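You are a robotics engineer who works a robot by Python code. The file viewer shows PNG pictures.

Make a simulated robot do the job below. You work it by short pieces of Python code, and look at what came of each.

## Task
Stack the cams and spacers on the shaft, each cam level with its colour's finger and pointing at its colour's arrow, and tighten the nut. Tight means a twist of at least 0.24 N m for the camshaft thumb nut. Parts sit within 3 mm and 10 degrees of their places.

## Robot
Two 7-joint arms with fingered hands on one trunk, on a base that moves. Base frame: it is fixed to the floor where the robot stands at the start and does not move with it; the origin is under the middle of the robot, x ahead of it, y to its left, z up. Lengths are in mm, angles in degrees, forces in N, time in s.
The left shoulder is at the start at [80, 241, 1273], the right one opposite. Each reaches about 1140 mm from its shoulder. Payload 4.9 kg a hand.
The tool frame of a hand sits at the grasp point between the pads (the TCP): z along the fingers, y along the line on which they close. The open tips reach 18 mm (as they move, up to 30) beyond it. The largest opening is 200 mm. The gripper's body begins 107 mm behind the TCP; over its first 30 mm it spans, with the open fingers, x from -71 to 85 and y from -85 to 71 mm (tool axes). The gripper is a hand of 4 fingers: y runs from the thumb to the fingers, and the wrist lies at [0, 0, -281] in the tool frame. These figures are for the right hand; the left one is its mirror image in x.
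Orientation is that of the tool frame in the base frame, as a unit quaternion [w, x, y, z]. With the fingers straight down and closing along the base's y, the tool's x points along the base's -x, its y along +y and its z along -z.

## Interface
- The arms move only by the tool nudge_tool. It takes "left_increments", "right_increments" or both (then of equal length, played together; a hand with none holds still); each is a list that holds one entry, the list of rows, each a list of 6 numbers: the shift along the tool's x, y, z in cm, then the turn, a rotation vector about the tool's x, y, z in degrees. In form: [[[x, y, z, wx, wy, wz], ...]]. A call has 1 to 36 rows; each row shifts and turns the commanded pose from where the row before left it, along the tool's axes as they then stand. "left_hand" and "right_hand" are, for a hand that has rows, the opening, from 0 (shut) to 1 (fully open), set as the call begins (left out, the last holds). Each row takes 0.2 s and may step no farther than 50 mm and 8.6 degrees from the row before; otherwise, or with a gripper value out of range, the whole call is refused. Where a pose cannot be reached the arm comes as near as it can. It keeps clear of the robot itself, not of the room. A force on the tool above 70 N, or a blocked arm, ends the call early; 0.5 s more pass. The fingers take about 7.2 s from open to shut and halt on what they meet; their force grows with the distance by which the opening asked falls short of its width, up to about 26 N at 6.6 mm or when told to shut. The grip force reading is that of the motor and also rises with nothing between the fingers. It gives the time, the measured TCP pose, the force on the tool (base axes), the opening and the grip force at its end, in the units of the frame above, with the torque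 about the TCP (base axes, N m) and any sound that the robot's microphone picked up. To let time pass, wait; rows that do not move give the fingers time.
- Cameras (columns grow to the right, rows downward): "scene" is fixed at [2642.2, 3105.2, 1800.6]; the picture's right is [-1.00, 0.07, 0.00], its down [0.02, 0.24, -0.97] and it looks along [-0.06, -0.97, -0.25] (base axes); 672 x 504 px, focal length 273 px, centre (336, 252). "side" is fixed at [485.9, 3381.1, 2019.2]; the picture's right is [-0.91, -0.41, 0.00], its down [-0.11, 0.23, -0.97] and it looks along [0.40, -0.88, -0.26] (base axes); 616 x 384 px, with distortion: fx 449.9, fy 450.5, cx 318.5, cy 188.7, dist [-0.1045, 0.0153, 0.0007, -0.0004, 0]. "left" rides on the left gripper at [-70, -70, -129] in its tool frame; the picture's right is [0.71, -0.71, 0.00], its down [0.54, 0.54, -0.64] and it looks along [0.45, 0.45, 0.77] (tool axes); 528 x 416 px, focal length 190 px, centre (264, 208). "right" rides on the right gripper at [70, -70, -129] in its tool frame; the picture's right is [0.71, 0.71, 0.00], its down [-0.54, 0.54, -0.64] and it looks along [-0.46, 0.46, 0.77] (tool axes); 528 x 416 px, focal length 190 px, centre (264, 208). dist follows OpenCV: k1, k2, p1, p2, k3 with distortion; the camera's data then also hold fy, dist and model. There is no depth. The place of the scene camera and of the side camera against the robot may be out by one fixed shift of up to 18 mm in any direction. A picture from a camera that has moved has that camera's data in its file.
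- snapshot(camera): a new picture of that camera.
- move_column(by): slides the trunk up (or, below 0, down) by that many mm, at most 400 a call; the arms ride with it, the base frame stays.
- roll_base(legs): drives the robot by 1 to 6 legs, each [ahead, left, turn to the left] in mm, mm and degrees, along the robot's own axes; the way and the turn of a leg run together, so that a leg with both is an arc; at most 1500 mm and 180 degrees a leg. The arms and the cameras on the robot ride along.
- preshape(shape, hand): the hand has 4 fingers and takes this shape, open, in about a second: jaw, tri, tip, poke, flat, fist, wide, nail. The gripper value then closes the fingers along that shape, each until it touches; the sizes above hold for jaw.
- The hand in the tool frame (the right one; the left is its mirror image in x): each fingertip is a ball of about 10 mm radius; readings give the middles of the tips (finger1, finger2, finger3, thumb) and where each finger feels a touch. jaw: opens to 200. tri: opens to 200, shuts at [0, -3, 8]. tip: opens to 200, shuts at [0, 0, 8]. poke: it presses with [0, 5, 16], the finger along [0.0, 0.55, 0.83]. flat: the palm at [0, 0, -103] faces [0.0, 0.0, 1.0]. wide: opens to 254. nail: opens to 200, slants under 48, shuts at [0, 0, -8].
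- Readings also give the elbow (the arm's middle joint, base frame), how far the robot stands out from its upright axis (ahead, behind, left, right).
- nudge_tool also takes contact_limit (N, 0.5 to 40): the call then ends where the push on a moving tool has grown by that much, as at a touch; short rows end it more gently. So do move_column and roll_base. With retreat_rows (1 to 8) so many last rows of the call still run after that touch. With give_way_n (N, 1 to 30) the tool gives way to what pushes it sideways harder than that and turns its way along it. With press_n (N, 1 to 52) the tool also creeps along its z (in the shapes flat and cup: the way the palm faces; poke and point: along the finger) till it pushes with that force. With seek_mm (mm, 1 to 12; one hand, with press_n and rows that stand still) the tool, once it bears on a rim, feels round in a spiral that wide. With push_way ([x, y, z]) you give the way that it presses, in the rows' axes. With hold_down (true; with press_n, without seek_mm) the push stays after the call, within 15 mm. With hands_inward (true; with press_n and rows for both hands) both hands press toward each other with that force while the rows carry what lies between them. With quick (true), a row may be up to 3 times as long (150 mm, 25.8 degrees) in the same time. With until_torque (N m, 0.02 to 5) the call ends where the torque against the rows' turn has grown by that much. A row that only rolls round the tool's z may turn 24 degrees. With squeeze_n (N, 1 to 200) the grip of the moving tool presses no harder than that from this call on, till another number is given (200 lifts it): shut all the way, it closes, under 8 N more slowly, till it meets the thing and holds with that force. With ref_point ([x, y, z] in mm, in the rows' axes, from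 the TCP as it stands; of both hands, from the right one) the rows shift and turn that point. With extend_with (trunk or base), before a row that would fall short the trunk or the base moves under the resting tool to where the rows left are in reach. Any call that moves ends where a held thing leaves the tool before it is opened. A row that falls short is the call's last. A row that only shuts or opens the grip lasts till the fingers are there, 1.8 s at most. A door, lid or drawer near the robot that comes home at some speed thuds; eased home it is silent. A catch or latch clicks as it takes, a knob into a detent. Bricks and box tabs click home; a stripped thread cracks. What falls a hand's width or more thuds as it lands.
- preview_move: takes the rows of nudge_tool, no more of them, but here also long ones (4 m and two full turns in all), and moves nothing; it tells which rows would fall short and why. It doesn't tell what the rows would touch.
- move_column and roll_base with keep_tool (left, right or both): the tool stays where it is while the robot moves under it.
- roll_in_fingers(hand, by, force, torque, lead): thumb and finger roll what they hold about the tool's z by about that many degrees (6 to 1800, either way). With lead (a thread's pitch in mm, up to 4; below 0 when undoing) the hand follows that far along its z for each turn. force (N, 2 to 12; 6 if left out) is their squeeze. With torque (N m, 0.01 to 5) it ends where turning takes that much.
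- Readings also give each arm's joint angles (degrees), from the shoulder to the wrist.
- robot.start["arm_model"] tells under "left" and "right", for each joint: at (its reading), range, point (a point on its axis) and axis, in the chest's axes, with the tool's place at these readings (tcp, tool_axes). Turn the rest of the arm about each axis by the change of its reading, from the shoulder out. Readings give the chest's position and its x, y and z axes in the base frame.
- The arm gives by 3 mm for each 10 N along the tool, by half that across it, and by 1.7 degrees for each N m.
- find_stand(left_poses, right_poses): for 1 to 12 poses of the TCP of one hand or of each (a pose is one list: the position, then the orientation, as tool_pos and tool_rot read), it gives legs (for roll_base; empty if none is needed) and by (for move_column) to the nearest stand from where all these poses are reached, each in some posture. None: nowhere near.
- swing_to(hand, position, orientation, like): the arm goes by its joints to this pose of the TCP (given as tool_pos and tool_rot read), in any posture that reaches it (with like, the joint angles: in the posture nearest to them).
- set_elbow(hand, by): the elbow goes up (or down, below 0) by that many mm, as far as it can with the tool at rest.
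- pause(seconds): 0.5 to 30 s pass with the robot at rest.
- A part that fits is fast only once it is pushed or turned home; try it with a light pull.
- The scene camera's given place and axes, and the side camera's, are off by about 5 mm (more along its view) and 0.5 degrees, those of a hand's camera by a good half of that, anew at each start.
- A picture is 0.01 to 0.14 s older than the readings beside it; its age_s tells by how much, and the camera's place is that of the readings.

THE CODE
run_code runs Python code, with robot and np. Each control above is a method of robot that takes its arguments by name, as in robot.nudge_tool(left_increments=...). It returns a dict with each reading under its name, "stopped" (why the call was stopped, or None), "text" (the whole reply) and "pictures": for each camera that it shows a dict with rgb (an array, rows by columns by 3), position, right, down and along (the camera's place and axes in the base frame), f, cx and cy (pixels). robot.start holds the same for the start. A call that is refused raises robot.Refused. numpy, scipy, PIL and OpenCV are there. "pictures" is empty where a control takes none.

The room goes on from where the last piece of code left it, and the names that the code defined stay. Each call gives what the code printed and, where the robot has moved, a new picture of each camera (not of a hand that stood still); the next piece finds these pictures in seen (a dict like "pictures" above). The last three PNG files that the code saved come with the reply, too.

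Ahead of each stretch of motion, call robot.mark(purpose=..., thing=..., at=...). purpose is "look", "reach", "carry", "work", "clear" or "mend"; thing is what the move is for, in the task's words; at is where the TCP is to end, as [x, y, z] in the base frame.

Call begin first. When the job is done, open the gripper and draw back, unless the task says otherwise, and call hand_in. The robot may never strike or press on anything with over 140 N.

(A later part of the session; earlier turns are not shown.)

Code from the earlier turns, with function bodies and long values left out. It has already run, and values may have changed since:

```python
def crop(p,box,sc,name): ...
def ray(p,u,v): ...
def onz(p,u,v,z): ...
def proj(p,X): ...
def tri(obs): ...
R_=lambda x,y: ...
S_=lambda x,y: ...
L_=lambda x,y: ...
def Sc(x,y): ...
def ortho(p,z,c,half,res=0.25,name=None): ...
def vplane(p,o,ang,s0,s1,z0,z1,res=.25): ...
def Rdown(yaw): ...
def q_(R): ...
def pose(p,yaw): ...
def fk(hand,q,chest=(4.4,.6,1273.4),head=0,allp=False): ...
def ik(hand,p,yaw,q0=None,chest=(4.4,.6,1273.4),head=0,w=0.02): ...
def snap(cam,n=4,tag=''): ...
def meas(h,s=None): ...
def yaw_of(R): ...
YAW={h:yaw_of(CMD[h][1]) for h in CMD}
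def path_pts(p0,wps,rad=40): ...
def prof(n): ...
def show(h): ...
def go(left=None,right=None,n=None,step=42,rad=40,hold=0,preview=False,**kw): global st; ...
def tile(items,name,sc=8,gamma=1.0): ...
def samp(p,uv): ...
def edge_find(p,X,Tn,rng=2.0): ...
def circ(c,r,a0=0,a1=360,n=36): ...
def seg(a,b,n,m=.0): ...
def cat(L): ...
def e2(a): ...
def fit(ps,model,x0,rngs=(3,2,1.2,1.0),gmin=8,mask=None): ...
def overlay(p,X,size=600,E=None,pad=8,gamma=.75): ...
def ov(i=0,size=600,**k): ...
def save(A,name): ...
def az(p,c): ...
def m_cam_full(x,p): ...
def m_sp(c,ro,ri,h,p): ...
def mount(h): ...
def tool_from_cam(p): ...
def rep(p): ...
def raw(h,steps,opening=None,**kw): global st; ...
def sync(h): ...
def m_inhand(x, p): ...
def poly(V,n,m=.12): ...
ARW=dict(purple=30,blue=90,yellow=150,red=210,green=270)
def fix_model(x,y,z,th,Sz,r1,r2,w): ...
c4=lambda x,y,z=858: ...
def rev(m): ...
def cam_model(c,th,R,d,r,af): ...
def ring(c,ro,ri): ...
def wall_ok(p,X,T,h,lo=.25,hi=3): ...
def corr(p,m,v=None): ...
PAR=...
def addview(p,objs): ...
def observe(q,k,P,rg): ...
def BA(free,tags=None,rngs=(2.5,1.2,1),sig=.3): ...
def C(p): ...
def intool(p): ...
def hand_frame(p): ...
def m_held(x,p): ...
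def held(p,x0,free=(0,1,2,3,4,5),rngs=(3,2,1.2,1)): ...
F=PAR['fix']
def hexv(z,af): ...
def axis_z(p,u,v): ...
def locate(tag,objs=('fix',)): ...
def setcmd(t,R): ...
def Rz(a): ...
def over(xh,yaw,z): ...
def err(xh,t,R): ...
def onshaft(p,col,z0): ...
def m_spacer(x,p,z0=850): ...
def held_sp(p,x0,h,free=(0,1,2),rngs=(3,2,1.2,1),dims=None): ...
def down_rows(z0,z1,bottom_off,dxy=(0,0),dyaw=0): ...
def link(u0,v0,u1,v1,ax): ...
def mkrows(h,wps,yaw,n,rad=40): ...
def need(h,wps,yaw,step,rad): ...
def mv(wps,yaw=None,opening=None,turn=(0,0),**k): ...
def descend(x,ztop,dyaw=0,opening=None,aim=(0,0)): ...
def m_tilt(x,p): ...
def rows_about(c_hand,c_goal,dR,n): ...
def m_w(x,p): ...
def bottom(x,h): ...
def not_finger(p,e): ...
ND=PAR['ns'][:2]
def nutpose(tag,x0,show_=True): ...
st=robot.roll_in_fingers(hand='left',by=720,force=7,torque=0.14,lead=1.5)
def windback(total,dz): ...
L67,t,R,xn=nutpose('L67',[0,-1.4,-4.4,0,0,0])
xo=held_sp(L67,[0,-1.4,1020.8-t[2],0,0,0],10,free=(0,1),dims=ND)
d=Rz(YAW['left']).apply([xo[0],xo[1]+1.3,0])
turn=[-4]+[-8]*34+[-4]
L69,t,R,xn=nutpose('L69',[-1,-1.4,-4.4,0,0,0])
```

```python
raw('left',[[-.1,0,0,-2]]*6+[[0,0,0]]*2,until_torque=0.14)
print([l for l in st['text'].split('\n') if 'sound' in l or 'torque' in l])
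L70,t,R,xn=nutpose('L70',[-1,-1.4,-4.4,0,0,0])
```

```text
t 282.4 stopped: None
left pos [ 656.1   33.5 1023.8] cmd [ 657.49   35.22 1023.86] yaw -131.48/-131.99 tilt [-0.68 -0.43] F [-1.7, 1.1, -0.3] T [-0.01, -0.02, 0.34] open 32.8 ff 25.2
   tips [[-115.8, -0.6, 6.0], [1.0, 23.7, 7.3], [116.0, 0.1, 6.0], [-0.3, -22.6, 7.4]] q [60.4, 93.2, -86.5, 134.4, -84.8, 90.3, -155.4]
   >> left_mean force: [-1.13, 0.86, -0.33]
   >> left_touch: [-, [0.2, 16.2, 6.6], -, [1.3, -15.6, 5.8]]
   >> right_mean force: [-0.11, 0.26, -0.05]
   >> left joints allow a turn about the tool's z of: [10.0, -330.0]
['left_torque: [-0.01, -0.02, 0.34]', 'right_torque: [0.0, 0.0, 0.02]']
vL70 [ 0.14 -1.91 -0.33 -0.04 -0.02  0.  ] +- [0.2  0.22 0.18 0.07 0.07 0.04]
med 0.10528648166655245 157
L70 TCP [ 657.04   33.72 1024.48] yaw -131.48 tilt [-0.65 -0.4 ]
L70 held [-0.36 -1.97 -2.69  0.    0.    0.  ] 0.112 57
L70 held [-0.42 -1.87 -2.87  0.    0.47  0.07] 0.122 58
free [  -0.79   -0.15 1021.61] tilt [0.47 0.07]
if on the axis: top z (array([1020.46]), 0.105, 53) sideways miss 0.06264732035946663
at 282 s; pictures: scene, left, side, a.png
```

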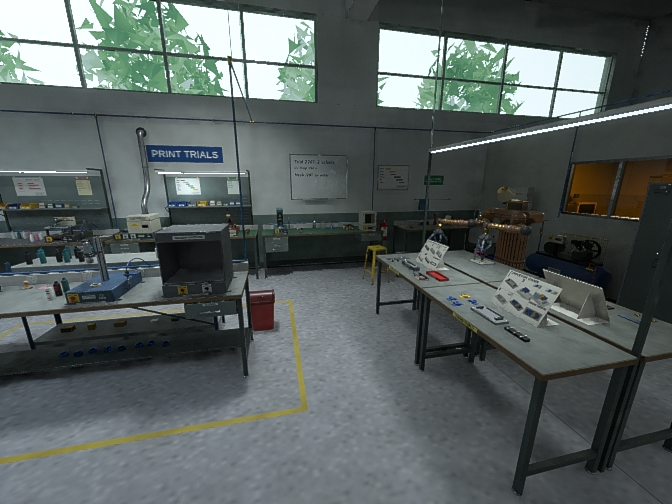

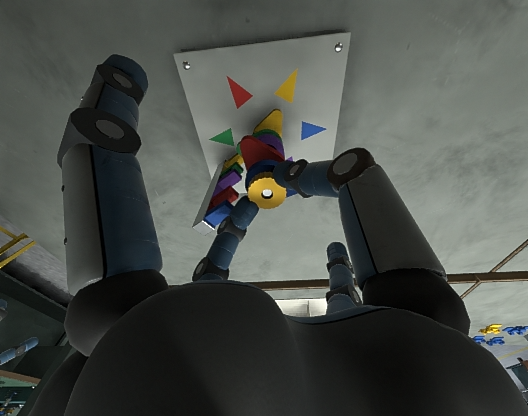

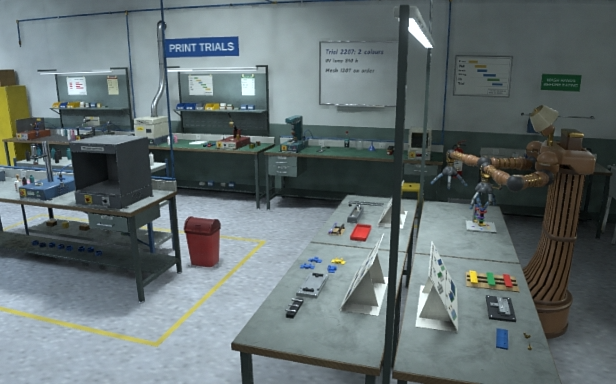

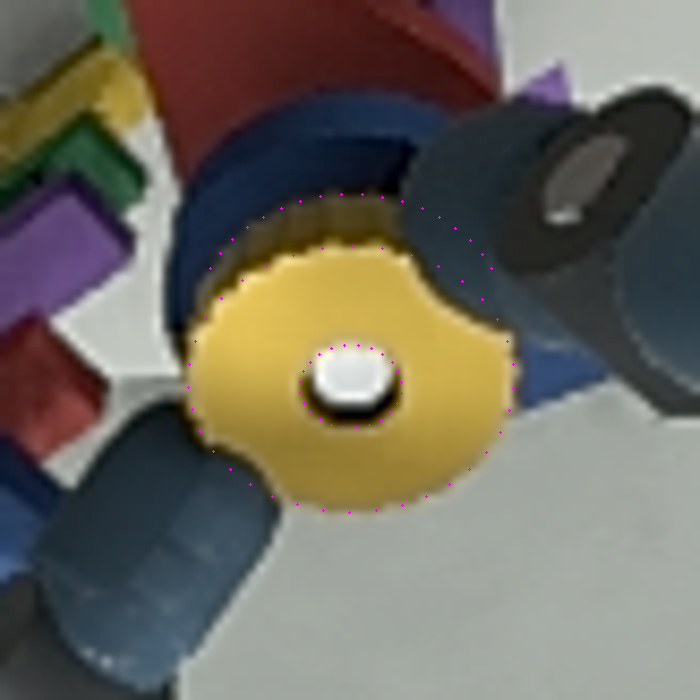

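```python
robot.mark(purpose='clear',thing='thumb nut',at=[620,150,1170])
raw('left',[[0,0,0]]*3,opening=52)
L71,t,R,xn=nutpose('L71',[-1,-1.4,-4.4,0,0,0]);setcmd(t,R)
mv([[t[0],t[1],1110],[620,150,1170]],None,100,rad=50,step=34)
L72,t,R=locate('L72')
q=C(L71);X=[]
for col,z in dict(yellow=884,green=918,purple=938,red=978.5,blue=1005.2).items(): X.append(cam_model([F[0],F[1],z],F[3]+ARW[col],*PAR['cs'])[0][40:76])
X=np.vstack(X)
save([overlay(q,X,700,pad=35),overlay(C(L72),X,700,pad=25)],'a.png')
s_=snap('side',6);crop(s_,(425,180,515,262),11,'b.png')
```

```text
t 283.9 stopped: None
left pos [ 656.7   33.4 1024. ] cmd [ 657.49   35.22 1023.86] yaw -132.10/-131.99 tilt [-0.63 -0.28] F [0.5, -0.5, 0.5] T [0.0, 0.0, -0.01] open 51.7 ff 0.0
   tips [[-144.6, -0.1, -12.1], [-0.1, 35.4, 7.9], [145.8, 0.2, -12.0], [-0.4, -35.4, 8.2]] q [60.4, 93.2, -86.4, 134.3, -84.8, 90.4, -156.1]
   >> left_mean force: [-0.35, 0.07, -0.17]
   >> right_mean force: [-0.08, 0.05, -0.16]
   >> left joints allow a turn about the tool's z of: [10.0, -330.0]
vL71 [ 1.01 -2.07 -0.42 -0.11 -0.01 -0.  ] +- [0.21 0.21 0.19 0.07 0.07 0.04]
med 0.12281381927803288 157
L71 TCP [ 657.4    33.31 1024.28] yaw -132.13 tilt [-0.56 -0.32]
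L71 held [-0.21 -2.49 -3.21  0.    0.    0.  ] 0.104 63
L71 held [-0.44 -2.25 -3.69  0.    0.93  0.1 ] 0.116 65
free [  -0.68   -0.29 1020.58] tilt [0.93 0.1 ]
if on the axis: top z (array([1019.6]), 0.201, 62) sideways miss 0.21777049260460513
t 286.2 rows 9 stopped: None
left pos [ 618.9  148.4 1170.4] cmd [ 620.  150. 1170.] yaw -132.20/-132.13 tilt [0.01 0.26] F [0.1, 0.1, 0.2] T [0.01, 0.01, -0.01] open 99.6 ff 0.1
   tips [[-145.8, -0.5, -12.7], [-0.4, 59.6, 7.5], [146.1, 0.5, -13.2], [-0.5, -60.0, 7.8]] q [76.2, 98.2, -66.7, 130.5, -68.7, 102.0, -172.0]
   >> left joints allow a turn about the tool's z of: [0.0, -350.0]
vL72 [ 0.53 -0.41  0.78 -0.09 -0.05  0.06] +- [0.36 0.36 0.36 0.06 0.07 0.05]
med 0.10162067511506764 177
L72 TCP [ 620.52  148.24 1171.77] yaw -132.14 tilt [-0.04  0.19]
at 286 s; pictures: scene, left, side, a.png, b.png
```

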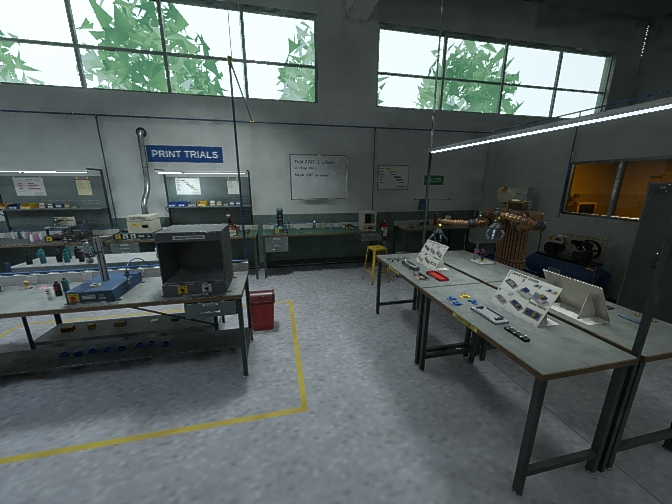

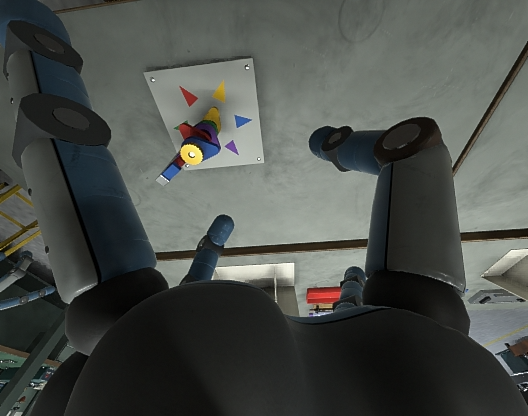

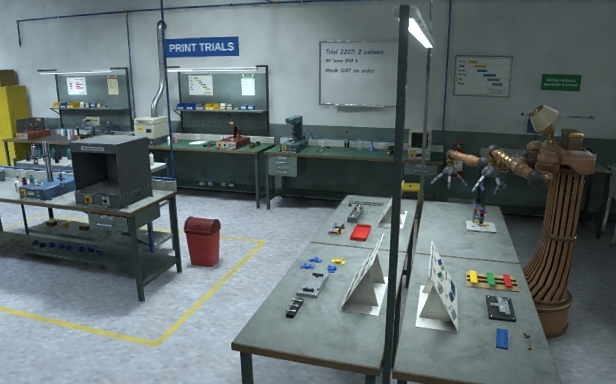

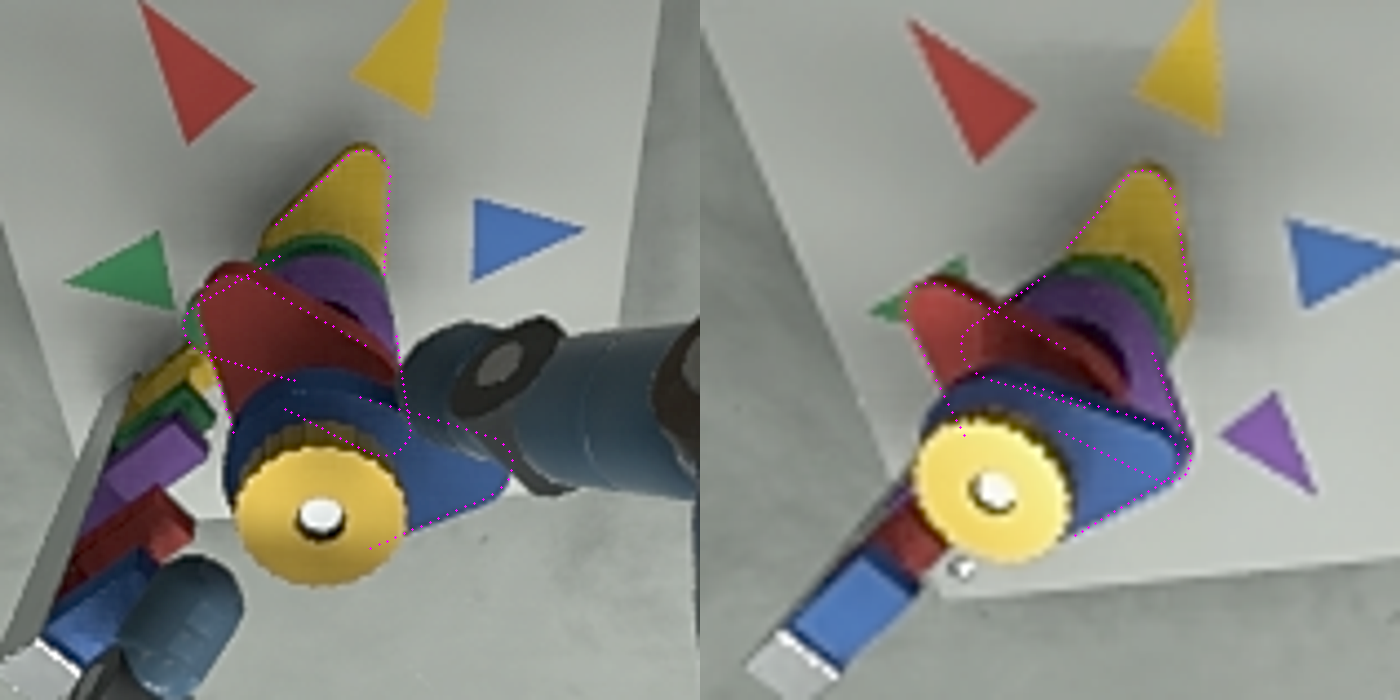

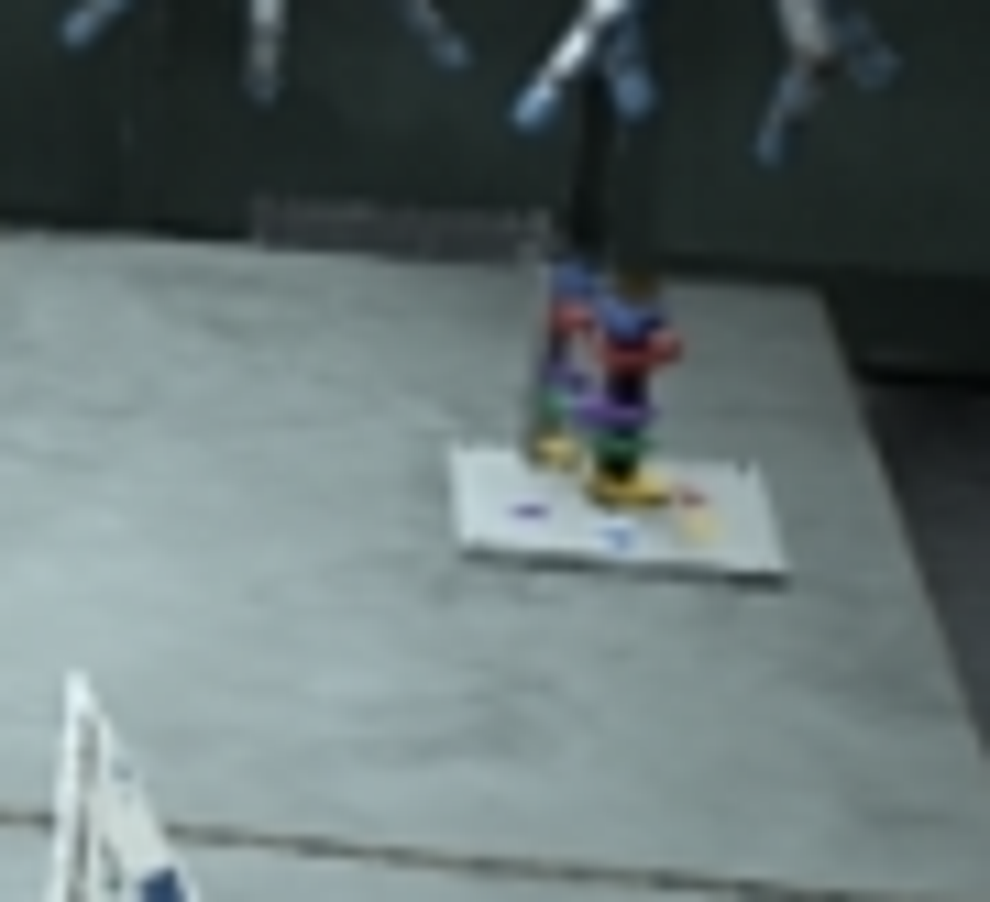

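Request:
hand_in()

```text
Handed in.
```

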